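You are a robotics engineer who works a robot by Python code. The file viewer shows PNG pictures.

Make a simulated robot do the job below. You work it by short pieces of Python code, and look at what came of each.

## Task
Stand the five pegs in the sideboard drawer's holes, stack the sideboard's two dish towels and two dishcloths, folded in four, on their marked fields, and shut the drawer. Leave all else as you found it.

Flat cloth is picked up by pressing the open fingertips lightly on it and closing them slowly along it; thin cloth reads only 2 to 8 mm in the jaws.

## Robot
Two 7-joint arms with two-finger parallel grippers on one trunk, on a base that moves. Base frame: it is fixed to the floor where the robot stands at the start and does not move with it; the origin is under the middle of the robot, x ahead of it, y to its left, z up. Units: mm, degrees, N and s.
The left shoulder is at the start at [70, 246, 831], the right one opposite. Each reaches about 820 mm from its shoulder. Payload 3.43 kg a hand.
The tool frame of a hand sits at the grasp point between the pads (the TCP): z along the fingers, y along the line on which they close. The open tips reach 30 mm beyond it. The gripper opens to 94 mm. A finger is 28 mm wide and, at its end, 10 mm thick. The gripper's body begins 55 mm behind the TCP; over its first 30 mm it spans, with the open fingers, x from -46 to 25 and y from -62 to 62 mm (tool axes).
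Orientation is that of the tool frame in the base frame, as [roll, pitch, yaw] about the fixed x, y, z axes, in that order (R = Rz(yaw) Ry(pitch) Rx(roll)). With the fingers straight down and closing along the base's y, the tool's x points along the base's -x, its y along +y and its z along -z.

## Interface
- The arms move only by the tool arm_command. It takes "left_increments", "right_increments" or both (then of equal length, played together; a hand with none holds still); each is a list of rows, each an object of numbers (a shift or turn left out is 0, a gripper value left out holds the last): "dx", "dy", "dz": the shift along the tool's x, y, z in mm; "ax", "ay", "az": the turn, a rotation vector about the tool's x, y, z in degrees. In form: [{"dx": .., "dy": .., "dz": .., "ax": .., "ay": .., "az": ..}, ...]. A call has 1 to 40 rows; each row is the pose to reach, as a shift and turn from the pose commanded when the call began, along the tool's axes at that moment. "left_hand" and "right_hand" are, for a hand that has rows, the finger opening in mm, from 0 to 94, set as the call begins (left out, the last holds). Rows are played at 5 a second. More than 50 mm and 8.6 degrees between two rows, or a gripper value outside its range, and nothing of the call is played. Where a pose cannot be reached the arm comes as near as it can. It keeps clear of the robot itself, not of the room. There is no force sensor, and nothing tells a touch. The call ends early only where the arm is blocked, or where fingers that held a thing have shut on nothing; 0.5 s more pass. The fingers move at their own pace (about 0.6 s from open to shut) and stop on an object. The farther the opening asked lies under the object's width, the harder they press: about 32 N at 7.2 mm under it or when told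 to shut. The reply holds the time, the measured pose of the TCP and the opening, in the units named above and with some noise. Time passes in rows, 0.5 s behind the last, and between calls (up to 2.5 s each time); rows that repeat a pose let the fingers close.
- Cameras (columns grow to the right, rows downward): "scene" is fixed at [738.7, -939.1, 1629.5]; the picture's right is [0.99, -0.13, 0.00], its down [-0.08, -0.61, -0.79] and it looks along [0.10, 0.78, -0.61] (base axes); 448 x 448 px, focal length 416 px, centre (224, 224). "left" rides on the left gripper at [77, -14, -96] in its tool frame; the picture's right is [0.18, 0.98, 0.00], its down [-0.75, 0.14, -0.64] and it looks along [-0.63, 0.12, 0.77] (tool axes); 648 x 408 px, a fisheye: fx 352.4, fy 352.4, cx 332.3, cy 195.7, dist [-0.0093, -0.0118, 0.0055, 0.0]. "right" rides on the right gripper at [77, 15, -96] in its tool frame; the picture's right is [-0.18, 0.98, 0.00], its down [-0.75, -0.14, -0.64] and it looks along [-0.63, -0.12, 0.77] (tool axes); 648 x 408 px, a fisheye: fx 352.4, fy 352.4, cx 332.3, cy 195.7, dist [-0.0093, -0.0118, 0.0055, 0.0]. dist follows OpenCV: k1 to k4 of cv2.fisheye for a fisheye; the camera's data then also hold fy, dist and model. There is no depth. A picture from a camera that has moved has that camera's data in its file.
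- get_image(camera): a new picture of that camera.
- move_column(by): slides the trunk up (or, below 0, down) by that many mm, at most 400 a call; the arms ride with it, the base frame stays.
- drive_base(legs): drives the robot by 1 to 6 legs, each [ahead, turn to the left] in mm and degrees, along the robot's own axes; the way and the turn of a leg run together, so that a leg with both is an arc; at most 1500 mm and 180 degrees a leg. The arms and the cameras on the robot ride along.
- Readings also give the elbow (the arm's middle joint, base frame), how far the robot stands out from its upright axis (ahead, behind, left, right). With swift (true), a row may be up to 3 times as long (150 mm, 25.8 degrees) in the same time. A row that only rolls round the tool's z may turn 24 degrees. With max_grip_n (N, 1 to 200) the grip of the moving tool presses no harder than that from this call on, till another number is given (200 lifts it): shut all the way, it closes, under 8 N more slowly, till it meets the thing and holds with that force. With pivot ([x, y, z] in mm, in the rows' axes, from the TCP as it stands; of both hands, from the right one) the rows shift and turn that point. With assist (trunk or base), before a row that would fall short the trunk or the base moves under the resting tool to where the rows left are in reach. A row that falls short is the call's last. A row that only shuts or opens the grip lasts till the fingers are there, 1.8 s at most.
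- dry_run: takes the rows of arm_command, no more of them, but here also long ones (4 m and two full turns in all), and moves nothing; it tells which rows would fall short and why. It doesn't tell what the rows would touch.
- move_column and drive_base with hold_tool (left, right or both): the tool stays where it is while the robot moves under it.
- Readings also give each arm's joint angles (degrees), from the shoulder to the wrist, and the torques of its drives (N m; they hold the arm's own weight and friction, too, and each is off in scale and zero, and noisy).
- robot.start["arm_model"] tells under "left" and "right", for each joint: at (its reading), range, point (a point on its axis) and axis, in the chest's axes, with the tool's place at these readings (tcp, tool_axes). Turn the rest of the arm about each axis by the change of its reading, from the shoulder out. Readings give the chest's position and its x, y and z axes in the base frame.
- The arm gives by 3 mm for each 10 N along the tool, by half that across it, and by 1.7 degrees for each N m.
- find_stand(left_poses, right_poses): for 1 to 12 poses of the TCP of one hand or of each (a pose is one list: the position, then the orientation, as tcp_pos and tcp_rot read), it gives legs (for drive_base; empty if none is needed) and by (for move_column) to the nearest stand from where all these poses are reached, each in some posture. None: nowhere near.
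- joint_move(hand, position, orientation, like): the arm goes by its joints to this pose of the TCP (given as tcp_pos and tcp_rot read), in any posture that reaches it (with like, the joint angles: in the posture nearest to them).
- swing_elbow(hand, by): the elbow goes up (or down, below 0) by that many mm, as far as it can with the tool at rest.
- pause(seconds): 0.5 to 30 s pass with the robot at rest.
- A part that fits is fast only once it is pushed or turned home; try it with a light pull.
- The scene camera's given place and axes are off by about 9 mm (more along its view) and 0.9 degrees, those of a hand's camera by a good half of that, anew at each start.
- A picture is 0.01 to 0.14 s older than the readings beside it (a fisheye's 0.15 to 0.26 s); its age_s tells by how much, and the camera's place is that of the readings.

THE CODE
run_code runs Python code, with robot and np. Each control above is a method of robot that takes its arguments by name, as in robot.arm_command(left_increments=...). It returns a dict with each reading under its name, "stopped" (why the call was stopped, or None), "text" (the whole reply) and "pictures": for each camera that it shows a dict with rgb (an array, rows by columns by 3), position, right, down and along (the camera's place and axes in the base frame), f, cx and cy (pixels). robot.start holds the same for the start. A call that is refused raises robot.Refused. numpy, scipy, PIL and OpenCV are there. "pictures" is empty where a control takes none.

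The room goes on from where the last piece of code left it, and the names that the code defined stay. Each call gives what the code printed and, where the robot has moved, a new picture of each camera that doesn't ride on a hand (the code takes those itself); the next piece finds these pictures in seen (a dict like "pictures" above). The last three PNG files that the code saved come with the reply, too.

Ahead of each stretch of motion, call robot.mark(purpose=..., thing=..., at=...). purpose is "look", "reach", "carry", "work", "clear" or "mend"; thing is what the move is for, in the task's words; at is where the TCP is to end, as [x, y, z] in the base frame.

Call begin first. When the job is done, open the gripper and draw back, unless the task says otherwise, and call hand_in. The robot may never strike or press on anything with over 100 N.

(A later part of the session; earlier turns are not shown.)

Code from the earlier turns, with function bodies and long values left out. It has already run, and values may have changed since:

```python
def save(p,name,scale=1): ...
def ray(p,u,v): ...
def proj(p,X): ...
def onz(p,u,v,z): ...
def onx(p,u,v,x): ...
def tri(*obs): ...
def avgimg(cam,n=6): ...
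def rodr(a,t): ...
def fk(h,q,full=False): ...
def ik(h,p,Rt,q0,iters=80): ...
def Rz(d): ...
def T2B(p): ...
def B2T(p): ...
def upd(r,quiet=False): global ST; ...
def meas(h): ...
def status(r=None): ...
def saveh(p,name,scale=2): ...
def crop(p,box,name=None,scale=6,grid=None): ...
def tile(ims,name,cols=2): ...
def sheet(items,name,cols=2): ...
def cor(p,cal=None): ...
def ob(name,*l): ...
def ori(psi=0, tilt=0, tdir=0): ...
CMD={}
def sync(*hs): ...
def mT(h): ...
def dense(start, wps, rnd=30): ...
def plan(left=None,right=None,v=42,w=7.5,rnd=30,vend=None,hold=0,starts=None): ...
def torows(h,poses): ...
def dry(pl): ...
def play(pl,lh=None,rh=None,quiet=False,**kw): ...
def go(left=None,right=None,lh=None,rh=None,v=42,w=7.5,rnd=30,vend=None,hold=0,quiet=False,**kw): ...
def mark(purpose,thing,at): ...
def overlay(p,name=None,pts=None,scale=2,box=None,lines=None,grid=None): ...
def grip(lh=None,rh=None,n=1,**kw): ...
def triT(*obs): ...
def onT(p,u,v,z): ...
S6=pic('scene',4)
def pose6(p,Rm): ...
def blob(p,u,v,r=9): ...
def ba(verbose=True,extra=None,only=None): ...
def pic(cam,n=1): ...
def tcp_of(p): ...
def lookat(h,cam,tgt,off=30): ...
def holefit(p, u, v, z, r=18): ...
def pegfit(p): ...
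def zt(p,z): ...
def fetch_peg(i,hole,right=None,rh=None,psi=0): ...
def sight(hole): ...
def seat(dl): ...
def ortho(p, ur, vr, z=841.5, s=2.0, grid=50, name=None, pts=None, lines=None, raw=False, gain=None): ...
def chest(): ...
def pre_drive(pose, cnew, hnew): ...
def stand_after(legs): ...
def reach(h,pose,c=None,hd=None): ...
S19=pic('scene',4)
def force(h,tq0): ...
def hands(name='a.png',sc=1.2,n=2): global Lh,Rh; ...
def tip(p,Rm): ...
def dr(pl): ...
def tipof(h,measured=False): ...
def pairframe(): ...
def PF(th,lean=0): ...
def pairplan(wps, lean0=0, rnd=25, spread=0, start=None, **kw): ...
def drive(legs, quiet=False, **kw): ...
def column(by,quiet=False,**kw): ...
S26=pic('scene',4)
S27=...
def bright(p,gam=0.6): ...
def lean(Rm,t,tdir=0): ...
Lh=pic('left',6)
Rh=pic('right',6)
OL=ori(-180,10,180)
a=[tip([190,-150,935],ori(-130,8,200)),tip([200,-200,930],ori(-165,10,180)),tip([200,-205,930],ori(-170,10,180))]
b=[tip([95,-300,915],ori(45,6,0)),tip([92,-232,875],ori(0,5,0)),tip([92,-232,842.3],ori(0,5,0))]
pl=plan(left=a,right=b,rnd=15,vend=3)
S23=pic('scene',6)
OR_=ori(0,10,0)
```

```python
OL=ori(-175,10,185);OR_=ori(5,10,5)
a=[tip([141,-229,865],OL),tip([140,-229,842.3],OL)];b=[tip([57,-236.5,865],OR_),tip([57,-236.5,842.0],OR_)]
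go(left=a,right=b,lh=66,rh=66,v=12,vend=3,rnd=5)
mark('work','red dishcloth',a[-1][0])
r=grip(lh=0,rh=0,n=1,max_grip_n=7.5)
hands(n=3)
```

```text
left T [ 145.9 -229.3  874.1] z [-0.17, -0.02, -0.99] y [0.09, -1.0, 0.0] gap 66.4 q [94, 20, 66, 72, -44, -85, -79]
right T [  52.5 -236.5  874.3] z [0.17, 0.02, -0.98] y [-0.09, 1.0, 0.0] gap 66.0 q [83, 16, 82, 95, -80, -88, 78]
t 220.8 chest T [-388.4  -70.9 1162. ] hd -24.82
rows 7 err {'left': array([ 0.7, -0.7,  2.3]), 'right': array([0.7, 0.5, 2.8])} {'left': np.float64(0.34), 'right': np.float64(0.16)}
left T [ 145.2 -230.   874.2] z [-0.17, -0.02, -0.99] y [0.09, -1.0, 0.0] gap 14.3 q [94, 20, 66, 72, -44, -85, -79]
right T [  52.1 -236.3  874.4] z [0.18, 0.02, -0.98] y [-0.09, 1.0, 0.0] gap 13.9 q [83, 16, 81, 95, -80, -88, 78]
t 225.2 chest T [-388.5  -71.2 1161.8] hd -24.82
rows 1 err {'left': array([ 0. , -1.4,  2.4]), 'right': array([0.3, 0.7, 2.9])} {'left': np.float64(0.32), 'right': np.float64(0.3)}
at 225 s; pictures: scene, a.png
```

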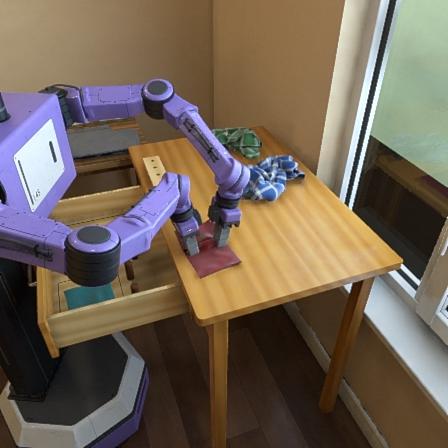

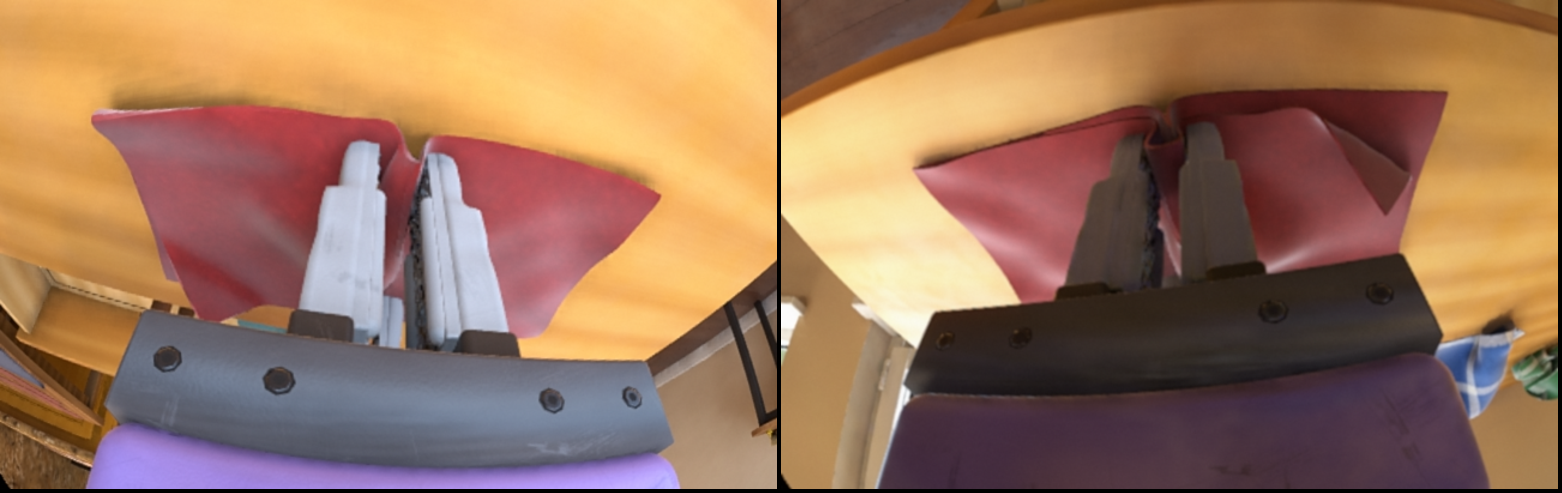

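```python
r=grip(lh=0,rh=0,n=1,max_grip_n=18)
hands(n=3);sheet([(bright(Lh,.8),(290,90,390,180),6),(bright(Rh),(270,70,370,160),6)],'b.png')
```

```text
left T [ 145.  -229.9  874.4] z [-0.17, -0.02, -0.99] y [0.09, -1.0, 0.01] gap 11.9 q [94, 20, 66, 72, -44, -85, -79]
right T [  52.  -236.3  874.4] z [0.18, 0.01, -0.98] y [-0.09, 1.0, -0.0] gap 12.8 q [83, 16, 81, 95, -80, -88, 78]
t 225.9 chest T [-388.5  -71.3 1161.8] hd -24.82
rows 1 err {'left': array([-0.2, -1.4,  2.6]), 'right': array([0.2, 0.6, 2.9])} {'left': np.float64(0.42), 'right': np.float64(0.42)}
at 226 s; pictures: scene, a.png, b.png
```

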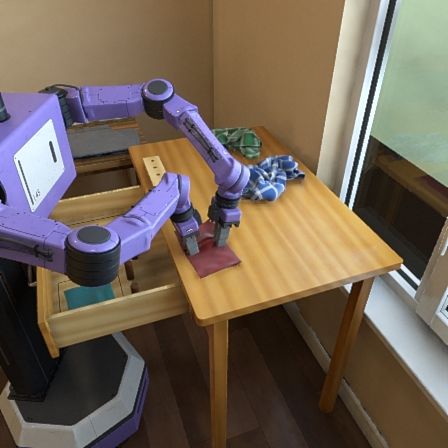

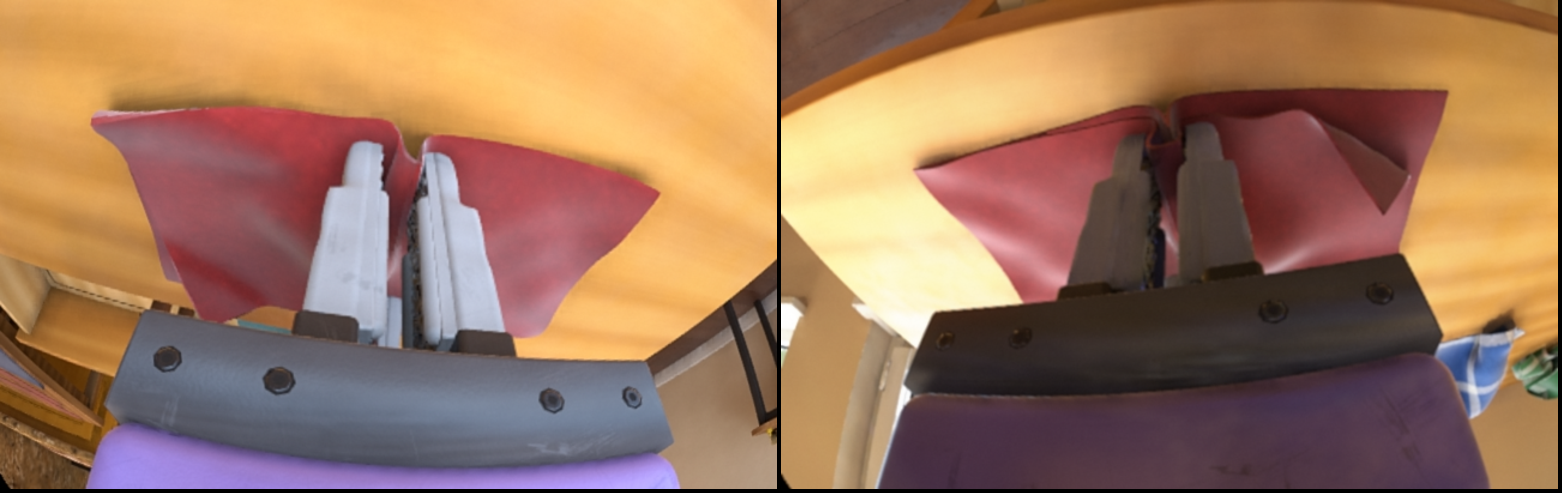

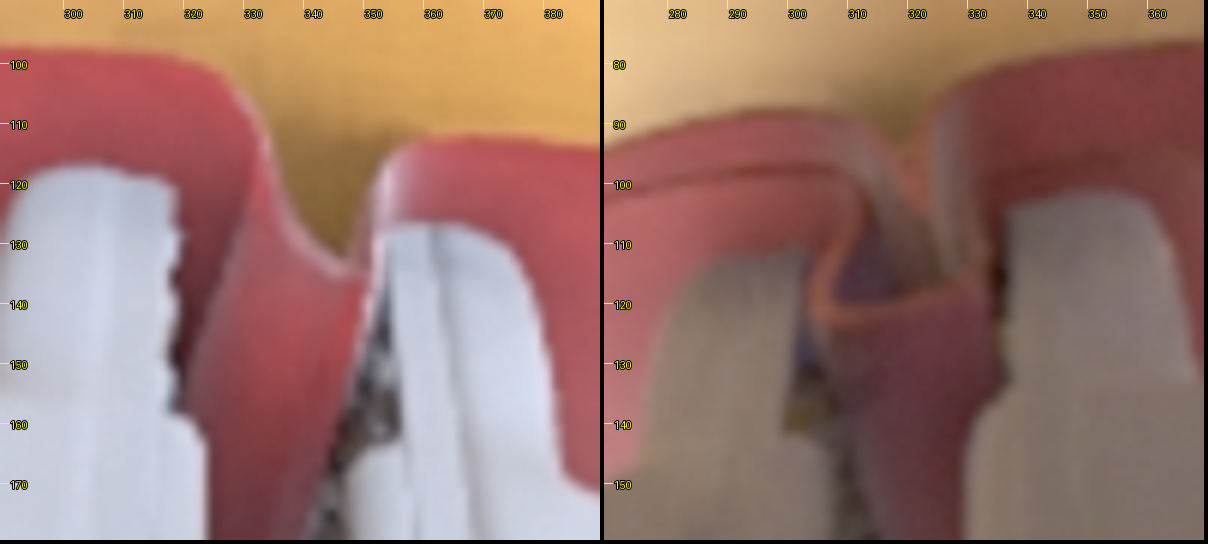

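```python
r=grip(lh=0,rh=0,n=3,max_grip_n=200)
hands(n=3);sheet([(bright(Lh,.8),(290,90,390,180),6),(bright(Rh),(270,70,370,160),6)],'a.png')
```

```text
left T [ 144.5 -230.7  875.7] z [-0.17, -0.01, -0.98] y [0.09, -1.0, -0.0] gap 3.7 q [94, 19, 66, 72, -43, -86, -79]
right T [  52.4 -236.1  874.5] z [0.18, 0.02, -0.98] y [-0.09, 1.0, 0.0] gap 11.0 q [83, 16, 81, 95, -80, -87, 77]
t 226.8 chest T [-389.   -71.2 1161.8] hd -24.82
rows 3 err {'left': array([-0.7, -2.2,  3.9]), 'right': array([0.6, 0.8, 3. ])} {'left': np.float64(0.15), 'right': np.float64(0.55)}
at 227 s; pictures: scene, a.png
```

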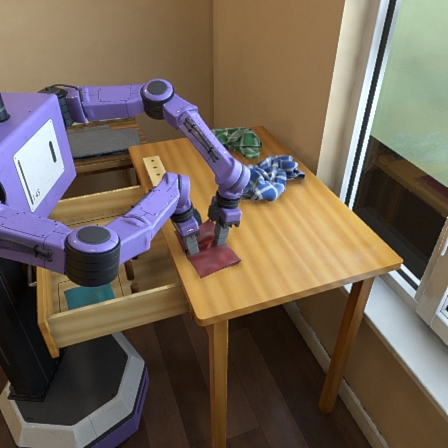

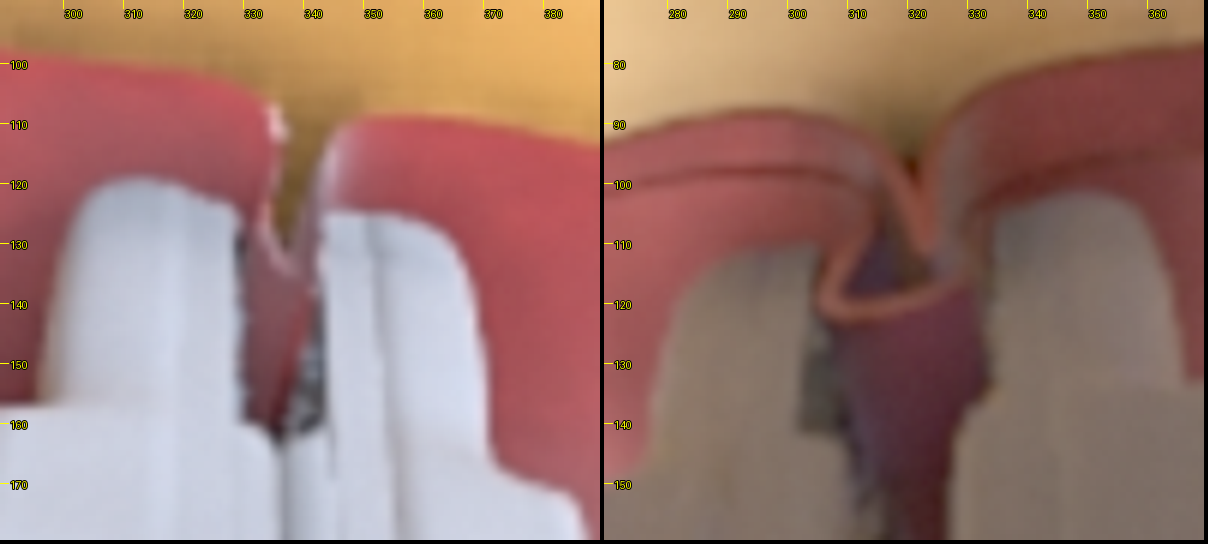

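```python
grip(rh=26,n=1,quiet=True);R_a=pic('right',3)
r=grip(rh=0,n=1,max_grip_n=31)
Rh=pic('right',3);sheet([(bright(R_a),(270,70,370,160),6),(bright(Rh),(270,70,370,160),6)],'a.png')
```

```text
left T [ 144.9 -230.6  875.7] z [-0.17, -0.02, -0.99] y [0.09, -1.0, 0.0] gap 3.7 q [94, 19, 66, 72, -43, -85, -79]
right T [  52.  -236.2  874.4] z [0.18, 0.02, -0.98] y [-0.09, 1.0, 0.01] gap 11.0 q [83, 17, 81, 95, -80, -87, 77]
t 228.6 chest T [-388.9  -70.9 1161.8] hd -24.82
rows 1 err {'right': array([0.2, 0.7, 2.9])} {'right': np.float64(0.5)}
at 229 s; pictures: scene, a.png
```

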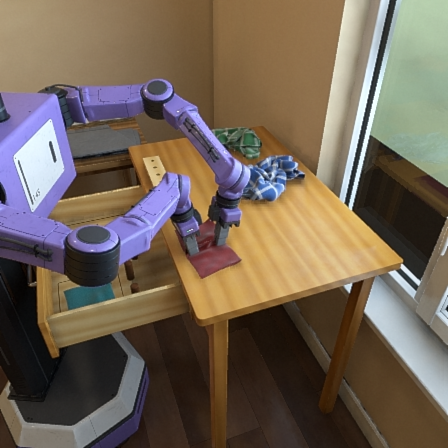

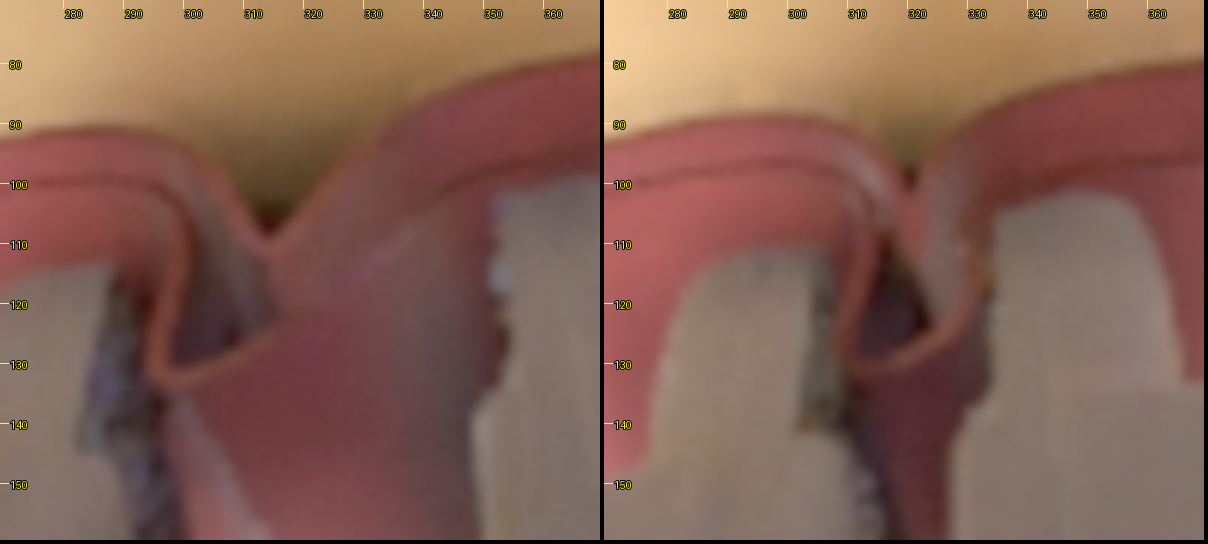

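```python
OR2=lean(OR_,22,95)
go(right=[tip([57,-236,849.5],OR2)],rh=26,w=9.5 if False else 7.5,quiet=True)
R_a=pic('right',3)
pl={'right':[tip([57,-236,z],OR2) for z in (849,848,847,846,846)]}
r=play(pl,rh=0,max_grip_n=31)
Rh=pic('right',3);sheet([(bright(R_a),(270,70,370,160),6),(bright(Rh),(270,70,370,160),6)],'a.png')
```

```text
left T [ 144.9 -230.6  875.7] z [-0.17, -0.02, -0.99] y [0.09, -1.0, 0.0] gap 3.7 q [94, 19, 66, 72, -43, -85, -79]
right T [  52.6 -247.1  878.2] z [0.15, 0.39, -0.91] y [-0.08, 0.92, 0.38] gap 3.5 q [74, 27, 92, 95, -72, -75, 58]
t 231.4 chest T [-389.4  -71.  1161.7] hd -24.82
rows 5 err {'right': array([-0.2,  0.4,  4.8])} {'right': np.float64(0.59)}
at 231 s; pictures: scene, a.png
```

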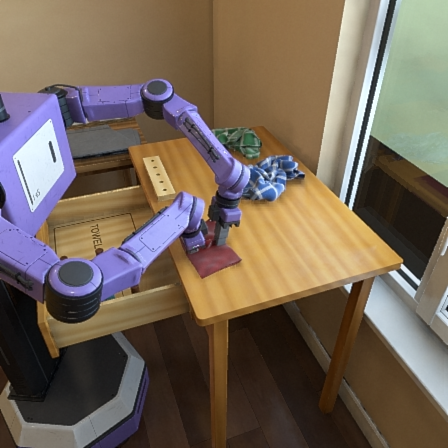

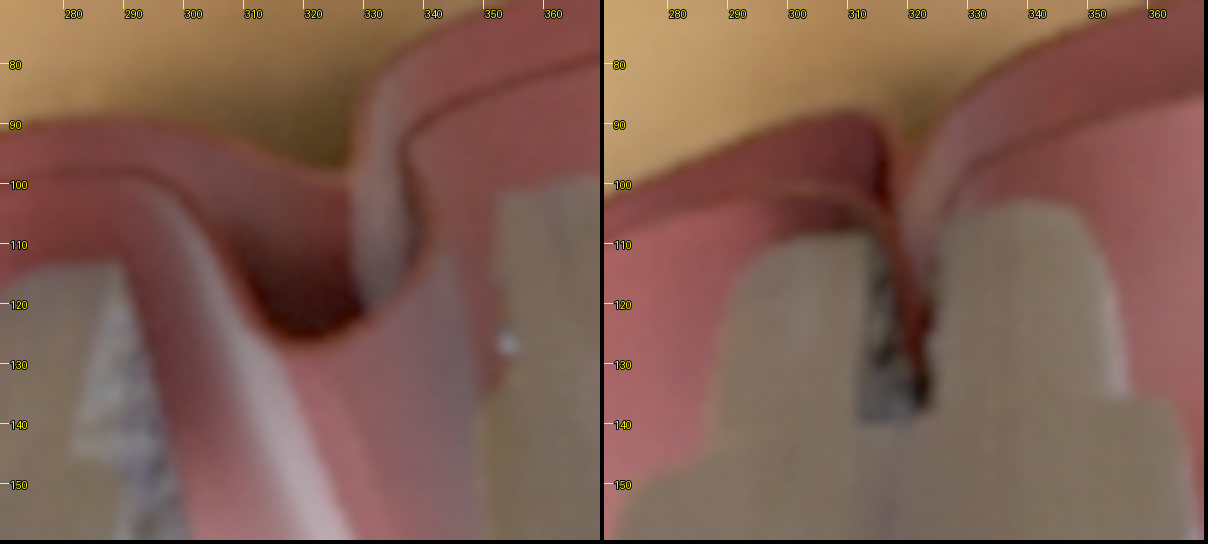

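```python
mark('carry','red dishcloth',[-209,-177,745])
r=go(left=[tip([140.5,-229,885],OL)],right=[tip([56.5,-236.5,887],OR_)],v=14,vend=14)
hands(n=3);S24=pic('scene',4);crop(S24,(160,180,280,300),'b.png',5,10)
```

```text
left T [ 146.3 -229.5  915. ] z [-0.17, -0.01, -0.99] y [0.09, -1.0, -0.0] gap 3.7 q [98, 21, 68, 74, -40, -90, -76]
right T [  52.1 -237.2  917.6] z [0.18, 0.02, -0.98] y [-0.09, 1.0, -0.0] gap 3.3 q [87, 18, 84, 98, -74, -92, 79]
t 232.8 chest T [-387.4  -71.2 1161.4] hd -24.82
rows 4 err {'left': array([ 0.6, -1. ,  0.5]), 'right': array([ 0.8, -0.2,  1.1])} {'left': np.float64(0.32), 'right': np.float64(0.5)}
at 233 s; pictures: scene, a.png, b.png
```

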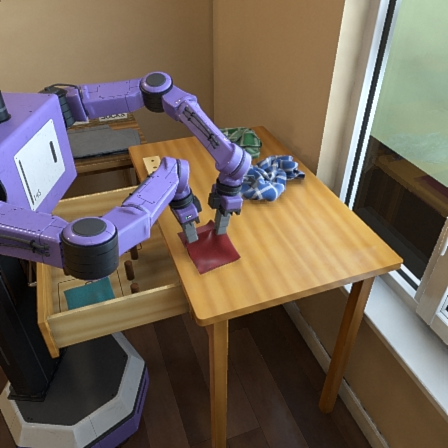

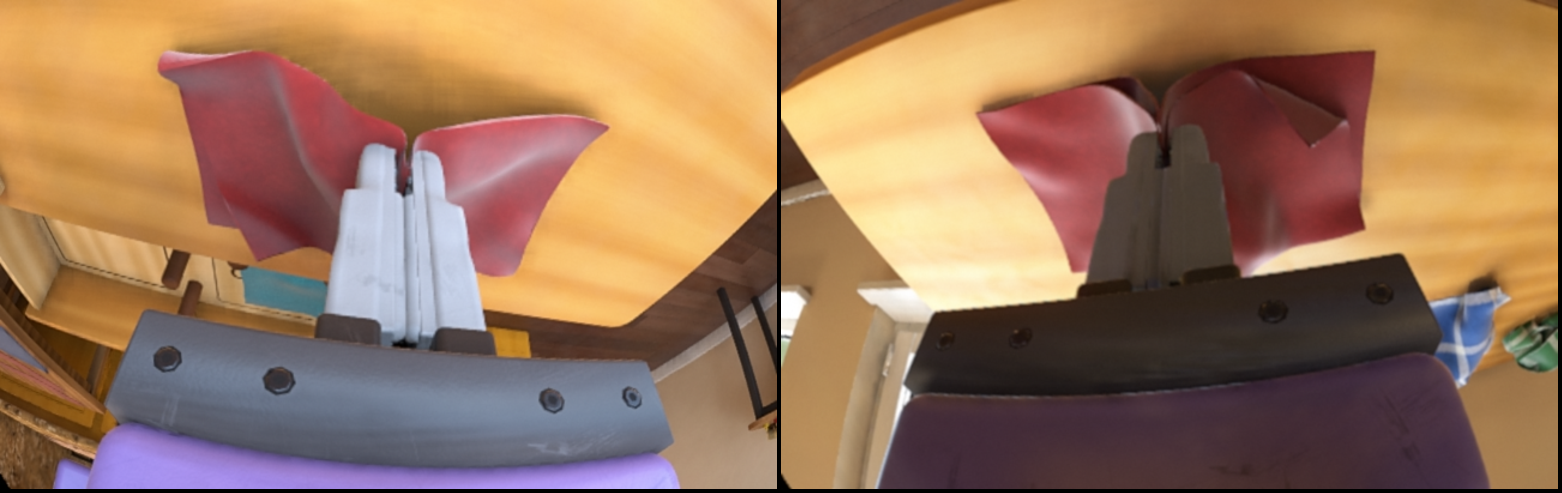

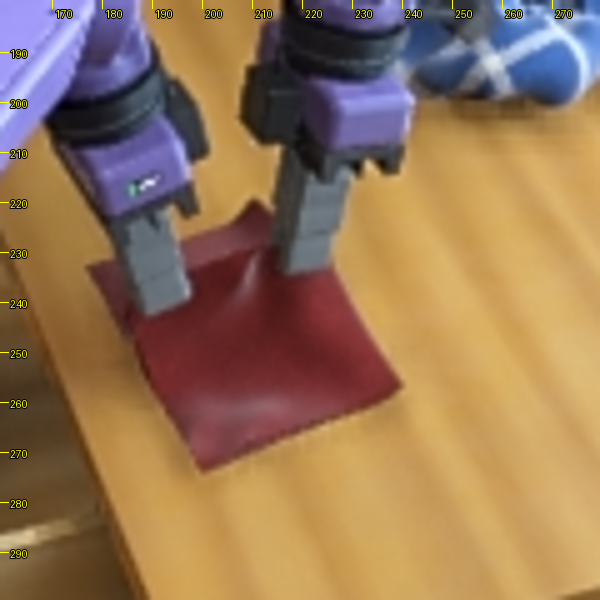

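```python
c,th,sep=pairframe();print(c,th,sep)
legs=[[-190,0]];cn,hn=stand_after(legs)
tgt=pre_drive(([-300,-180,960],np.eye(3)),cn,hn)[0];print(tgt)
pl=pairplan([(zt(c,962),th,0),(tgt,0,0)],spread=1.0,v=30,vend=8)
if dr(pl):
    r=play(pl)
    hands(n=2);S24=pic('scene',4);crop(S24,(90,160,250,320),'b.png',5,10)
```

```text
[  98.5 -232.8  886. ] -84.89783474764181 84.35786863120713
[-127.5 -259.7  960. ]
16 rows: every row is in reach
left T [-127.  -213.8  987.6] z [0.0, -0.17, -0.99] y [1.0, -0.0, 0.01] gap 3.7 q [143, 10, 58, 130, -46, -46, 41]
right T [-127.3 -308.1  990.5] z [0.01, 0.18, -0.98] y [-1.0, 0.0, -0.01] gap 3.5 q [82, 53, 100, 134, -51, -106, 0]
t 236.6 chest T [-387.5  -71.5 1161.8] hd -24.82
rows 16 err {'left': array([ 0.6, -1.9, -0.9]), 'right': array([ 0.3, -0.4, -0. ])} {'left': np.float64(0.36), 'right': np.float64(0.57)}
at 237 s; pictures: scene, a.png, b.png
```

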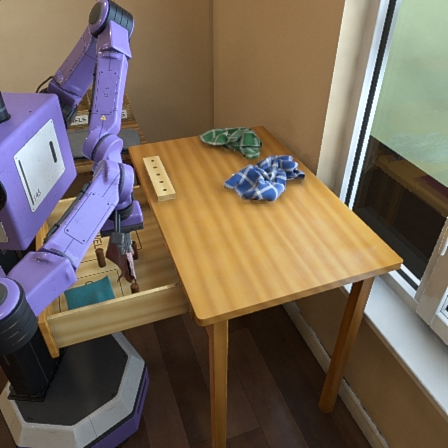

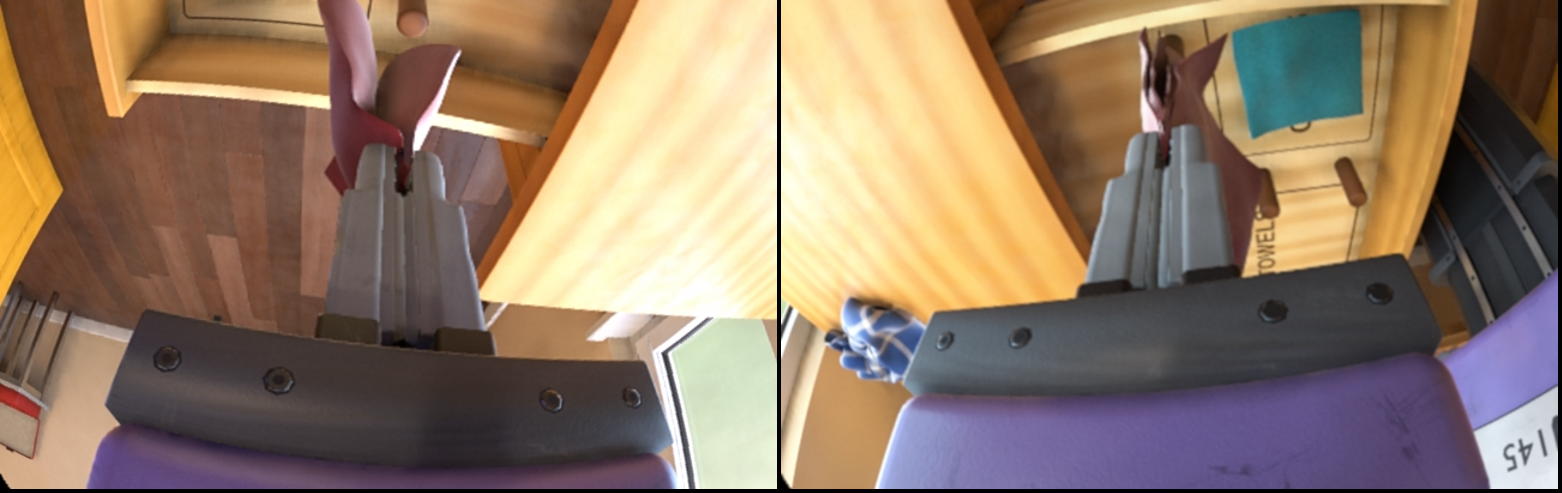

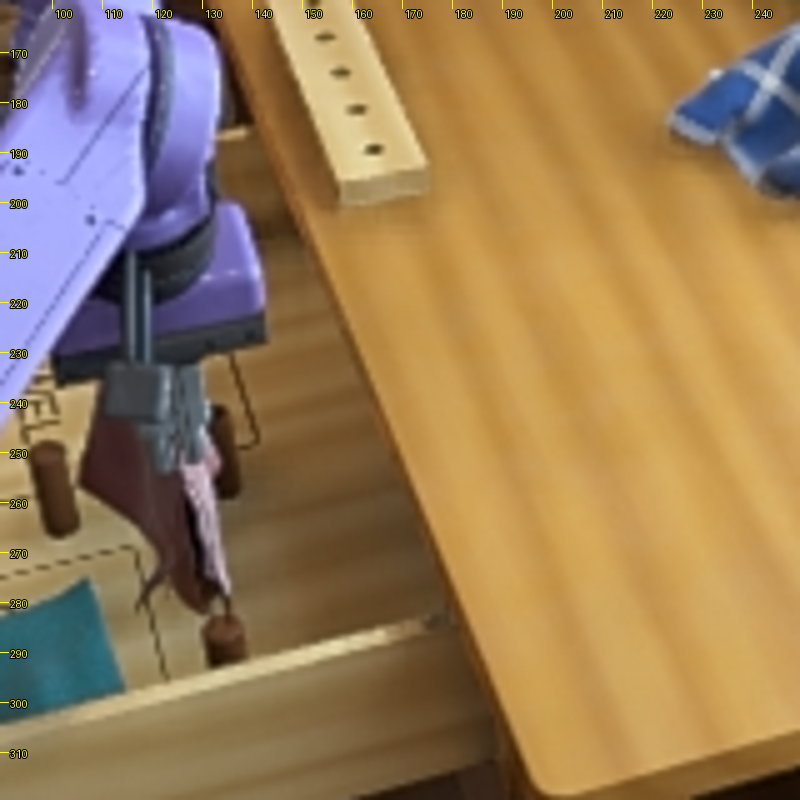

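```python
S28=pic('scene',8)
sheet([(bright(p),(0,230,110,390),4) for p in (S6,S19,S26,S27,S28)],'a.png',3)
tile([ortho(p,(-420,-40),(-330,270),z=700,s=1.2) for p in (S6,S28)],'b.png')
```

```text
at 237 s; pictures: a.png, b.png
```

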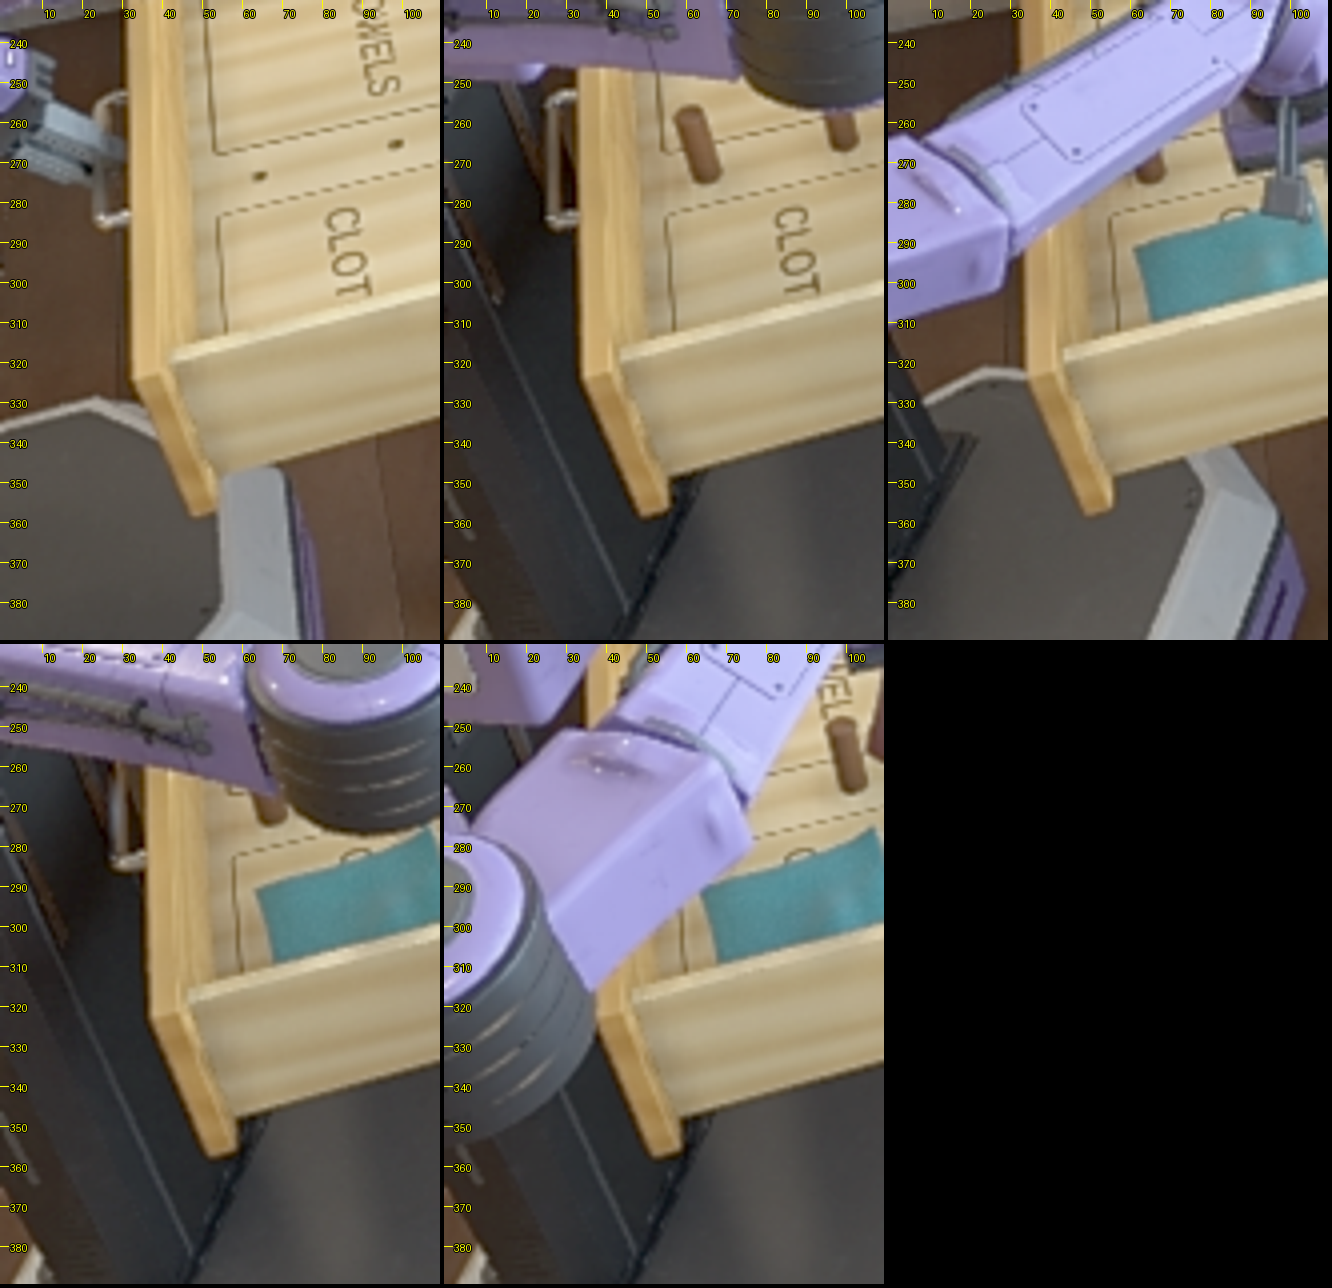

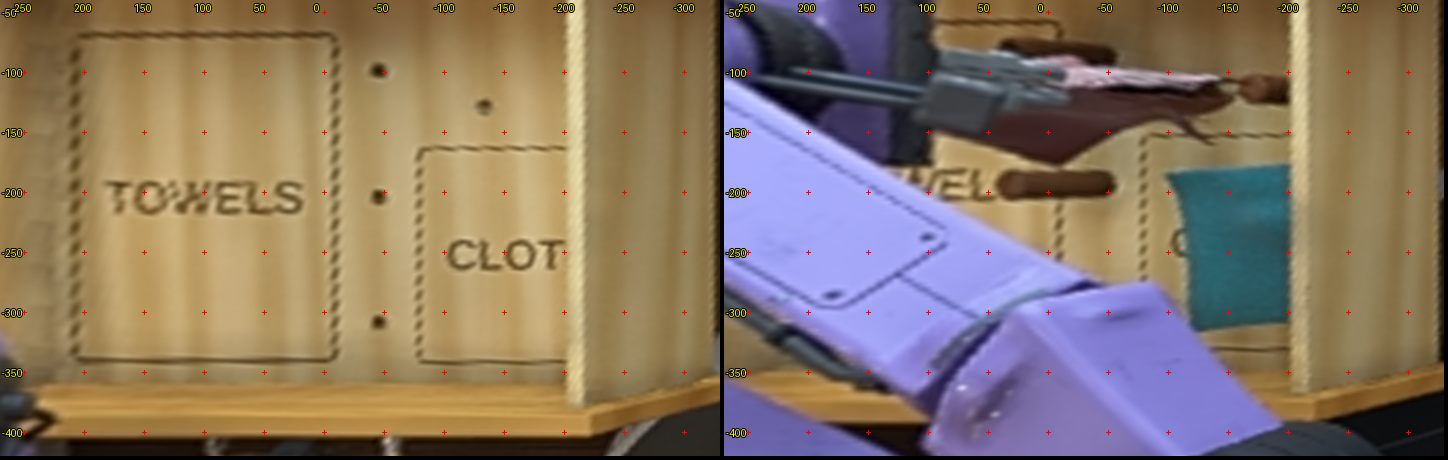

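```python
r=drive(legs,True)
pl=pairplan([([-318,-181,832],1.5,-12)],v=30,vend=8)
if dr(pl):
    play(pl);hands(n=3);S25=pic('scene',6);crop(bright(S25,.8),(30,240,130,330),'b.png',7,10)
```

```text
7 rows: every row is in reach
left T [-310.4 -135.4  858. ] z [-0.2, -0.18, -0.96] y [0.98, 0.02, -0.21] gap 3.7 q [124, 1, 44, 124, -63, -26, 40]
right T [-308.  -228.5  861.1] z [-0.2, 0.17, -0.96] y [-0.98, -0.02, 0.2] gap 3.5 q [69, 48, 90, 124, -64, -102, -8]
t 240.8 chest T [-559.3    7.8 1162.1] hd -24.78
rows 7 err {'left': array([ 2.9, -2.3, -2. ]), 'right': array([ 2.5, -0. , -0.7])} {'left': np.float64(0.1), 'right': np.float64(0.64)}
at 241 s; pictures: scene, a.png, b.png
```

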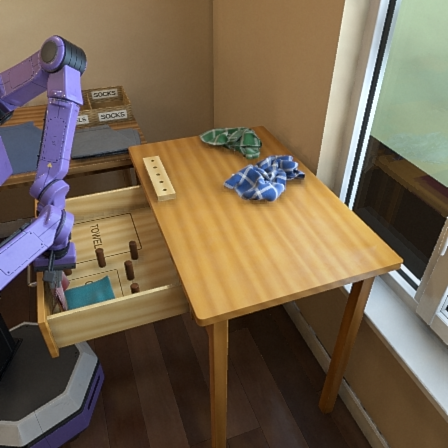

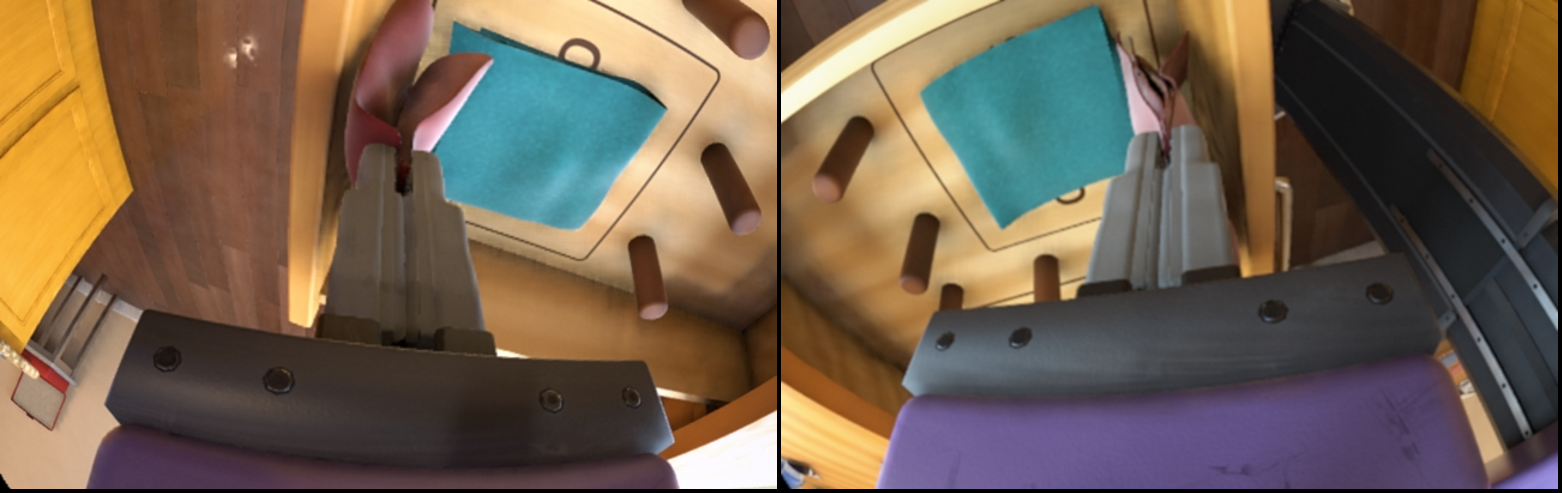

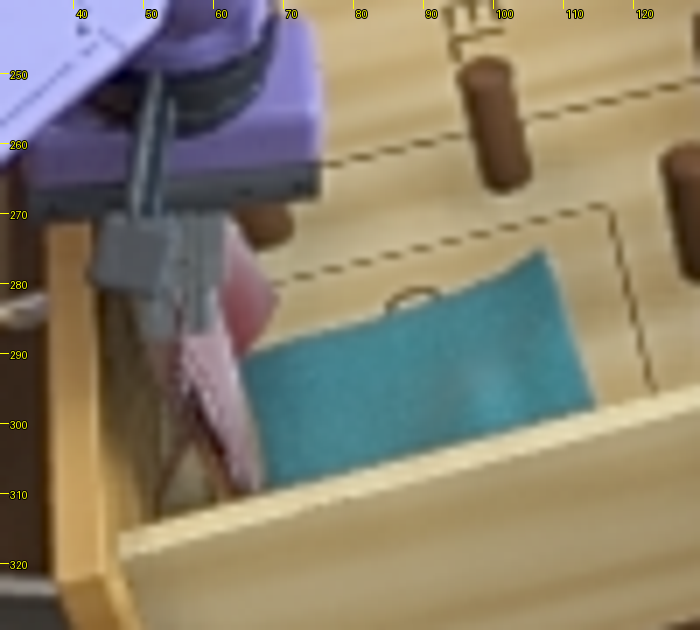

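```python
print('lead L',triT((Lh,410.5,49),(S25,69,282)))
for z in (725,735,745): print(z,'R',onT(Rh,281,27,z),'dog',onT(Rh,339,26,z),'trailL',onT(Lh,352,0,z))
sheet([(bright(Lh,.8),(275,0,425,170),4),(bright(Rh,.8),(260,0,370,140),5)],'a.png')
print(tipof('left',True),tipof('right',True))
```

```text
lead L (array([-292. , -125.3,  734.5]), [1.0, 1.0])
725 R [-309.7 -237.4  725. ] dog [-348.5 -227.4  725. ] trailL [-334.3 -109.   725. ]
735 R [-309.5 -241.1  735. ] dog [-346.6 -231.5  735. ] trailL [-333.1 -105.8  735. ]
745 R [-309.3 -244.9  745. ] dog [-344.7 -235.7  745. ] trailL [-332.  -102.6  745. ]
[-316.4 -140.8  829.1] [-314.  -223.2  832.2]
at 241 s; pictures: a.png
```

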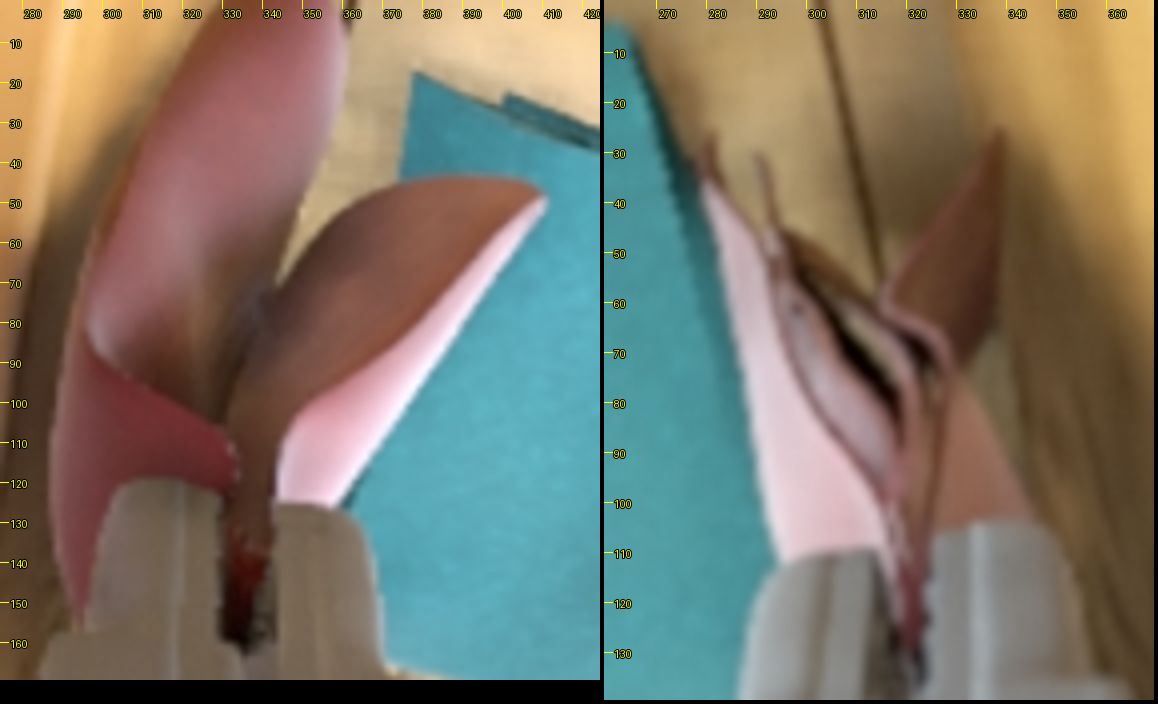

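```python
pl=pairplan([([-324,-181,815],1.5,-24),([-308,-181,805],1.5,-24),([-282,-181,798],1.5,-22),([-258,-181,784],1.5,-20)],lean0=-12,v=14,rnd=10,vend=10)
if dr(pl):
    play(pl);hands(n=3);S25=pic('scene',6);crop(bright(S25,.8),(30,240,130,330),'b.png',7,10)
```

```text
8 rows: every row is in reach
left T [-246.2 -134.8  809.3] z [-0.33, -0.18, -0.93] y [0.94, 0.02, -0.34] gap 3.5 q [104, 16, 45, 110, -55, -38, 16]
right T [-243.9 -228.6  812.1] z [-0.34, 0.17, -0.93] y [-0.94, -0.02, 0.34] gap 3.3 q [66, 33, 90, 98, -57, -106, -15]
t 242.9 chest T [-559.     7.7 1163.7] hd -24.78
rows 8 err {'left': array([ 3.1, -1.7, -1.6]), 'right': array([ 2.7, -0.2, -0.6])} {'left': np.float64(0.39), 'right': np.float64(0.58)}
at 243 s; pictures: scene, a.png, b.png
```

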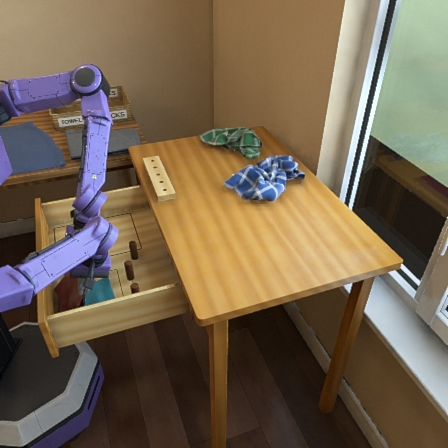

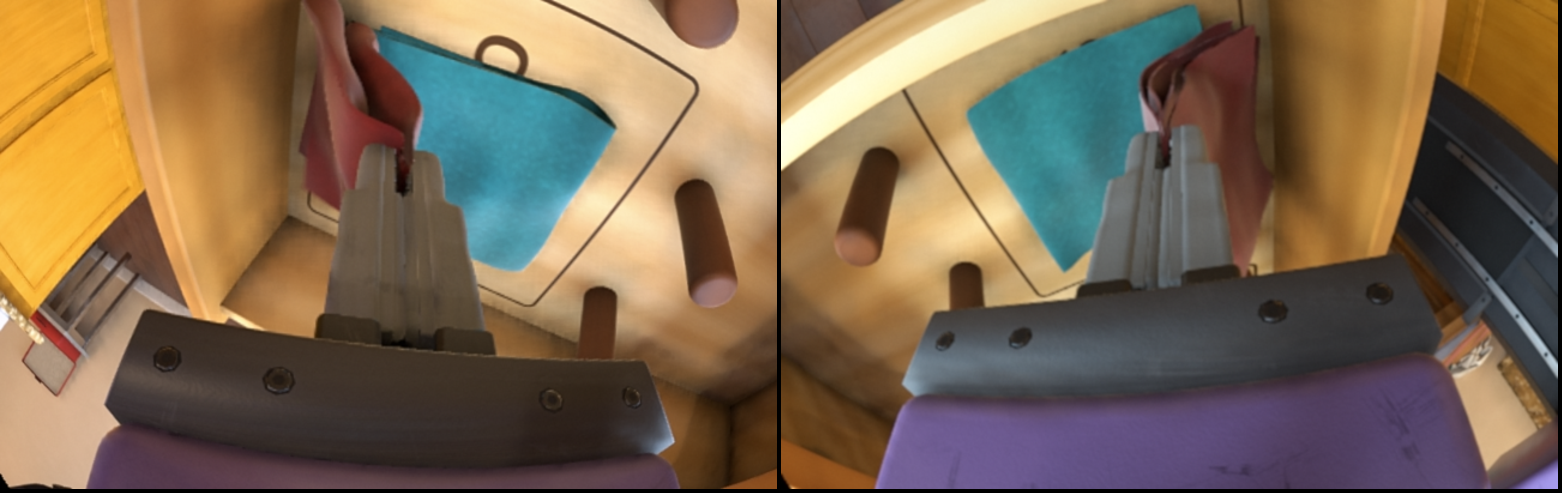

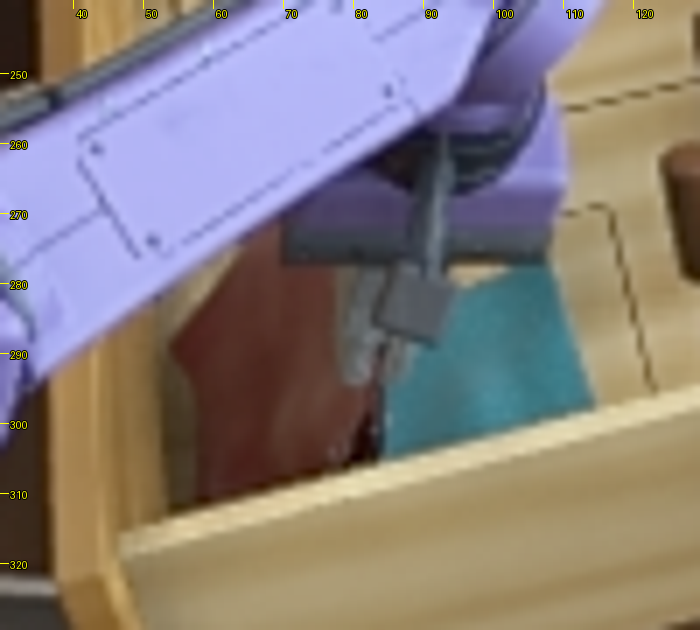

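```python
pl=pairplan([([-228,-181,762],1.5,-18),([-211,-181,735],1.5,-15),([-207,-181,721],1.5,-13)],lean0=-20,v=14,rnd=10,vend=6)
if dr(pl):
    play(pl);hands(n=3);S25=pic('scene',6);crop(bright(S25,.8),(30,240,130,330),'b.png',7,10)
```

```text
8 rows: every row is in reach
left T [-198.6 -135.   749.7] z [-0.21, -0.18, -0.96] y [0.98, 0.02, -0.22] gap 3.7 q [99, 11, 40, 100, -62, -33, 14]
right T [-196.1 -227.9  751.1] z [-0.22, 0.18, -0.96] y [-0.98, -0.01, 0.22] gap 3.5 q [60, 26, 91, 85, -71, -96, -26]
t 245.3 chest T [-559.4    8.1 1161.7] hd -24.78
rows 8 err {'left': array([ 2.9, -1.8,  0.8]), 'right': array([3.2, 0.6, 0.4])} {'left': np.float64(0.34), 'right': np.float64(0.54)}
at 245 s; pictures: scene, a.png, b.png
```

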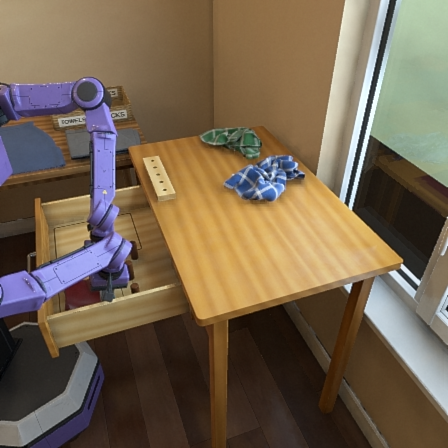

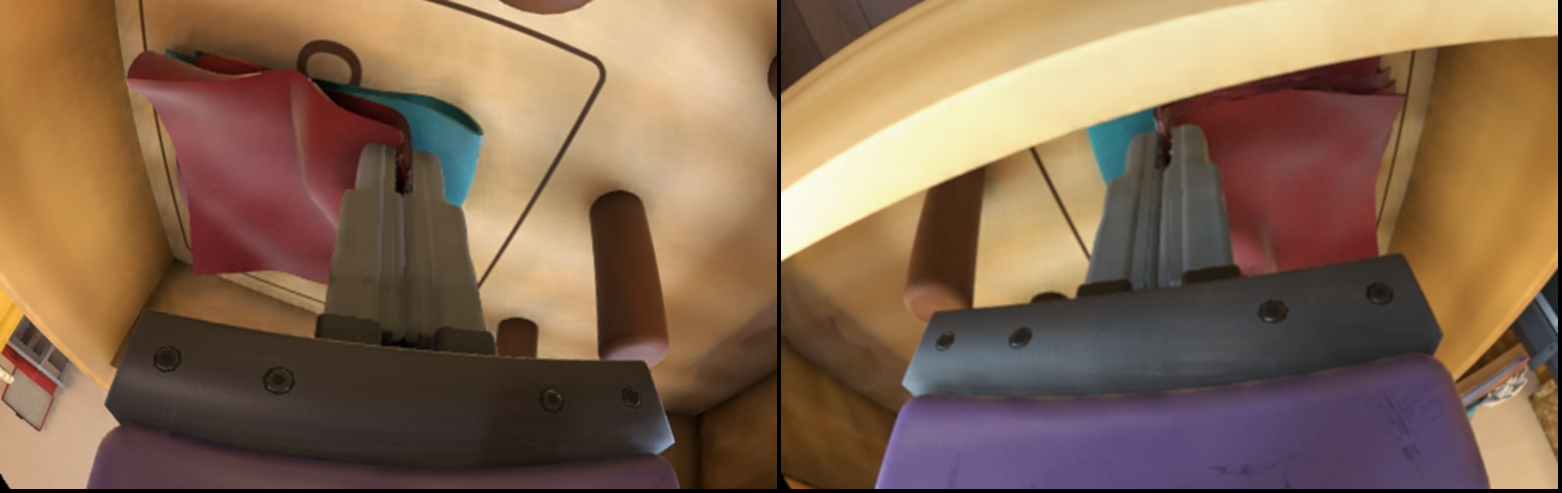

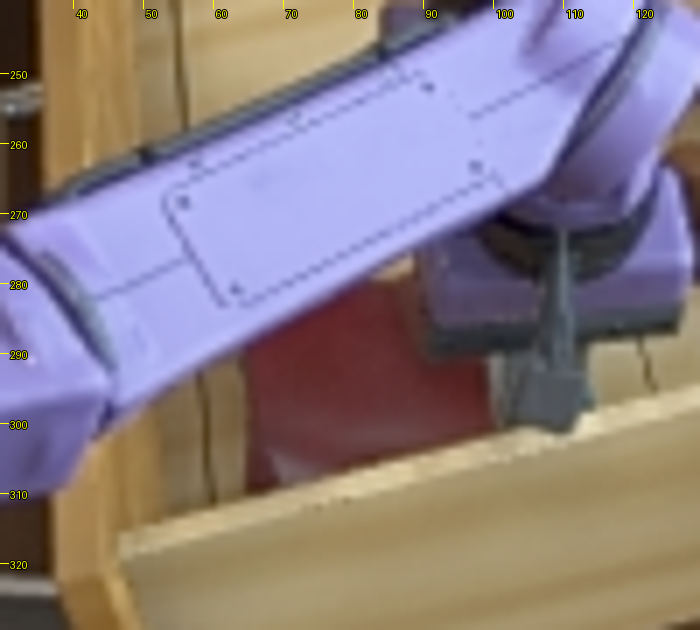

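```python
mark('clear','red dishcloth',[-175,-181,840])
pl=pairplan([([-176,-181,722],1.5,-7),([-180,-181,815],1.5,0)],lean0=-13,v=15,rnd=5,vend=14);pl={h:[CMD[h]]*2+x for h,x in pl.items()}
play(pl,lh=16,rh=16);hands(n=4);S26=pic('scene',6);tile([ortho(p,(-360,-120),(-300,-50),z=712,s=3) for p in (Lh,Rh)],'b.png',2)
crop(bright(Lh,.8),(110,0,350,70),'c.png',6,20)
```

```text
left T [-178.4 -135.4  842.3] z [0.01, -0.17, -0.99] y [1.0, 0.02, 0.01] gap 15.8 q [121, 6, 37, 113, -68, -32, 32]
right T [-176.2 -228.8  845.4] z [0.0, 0.18, -0.98] y [-1.0, -0.02, -0.01] gap 15.4 q [66, 34, 96, 102, -74, -95, -20]
t 248.3 chest T [-559.     7.7 1161.5] hd -24.78
rows 11 err {'left': array([ 2.6, -2.1, -1.4]), 'right': array([ 2.9, -0.2, -0. ])} {'left': np.float64(0.4), 'right': np.float64(0.46)}
at 248 s; pictures: scene, a.png, b.png, c.png
```

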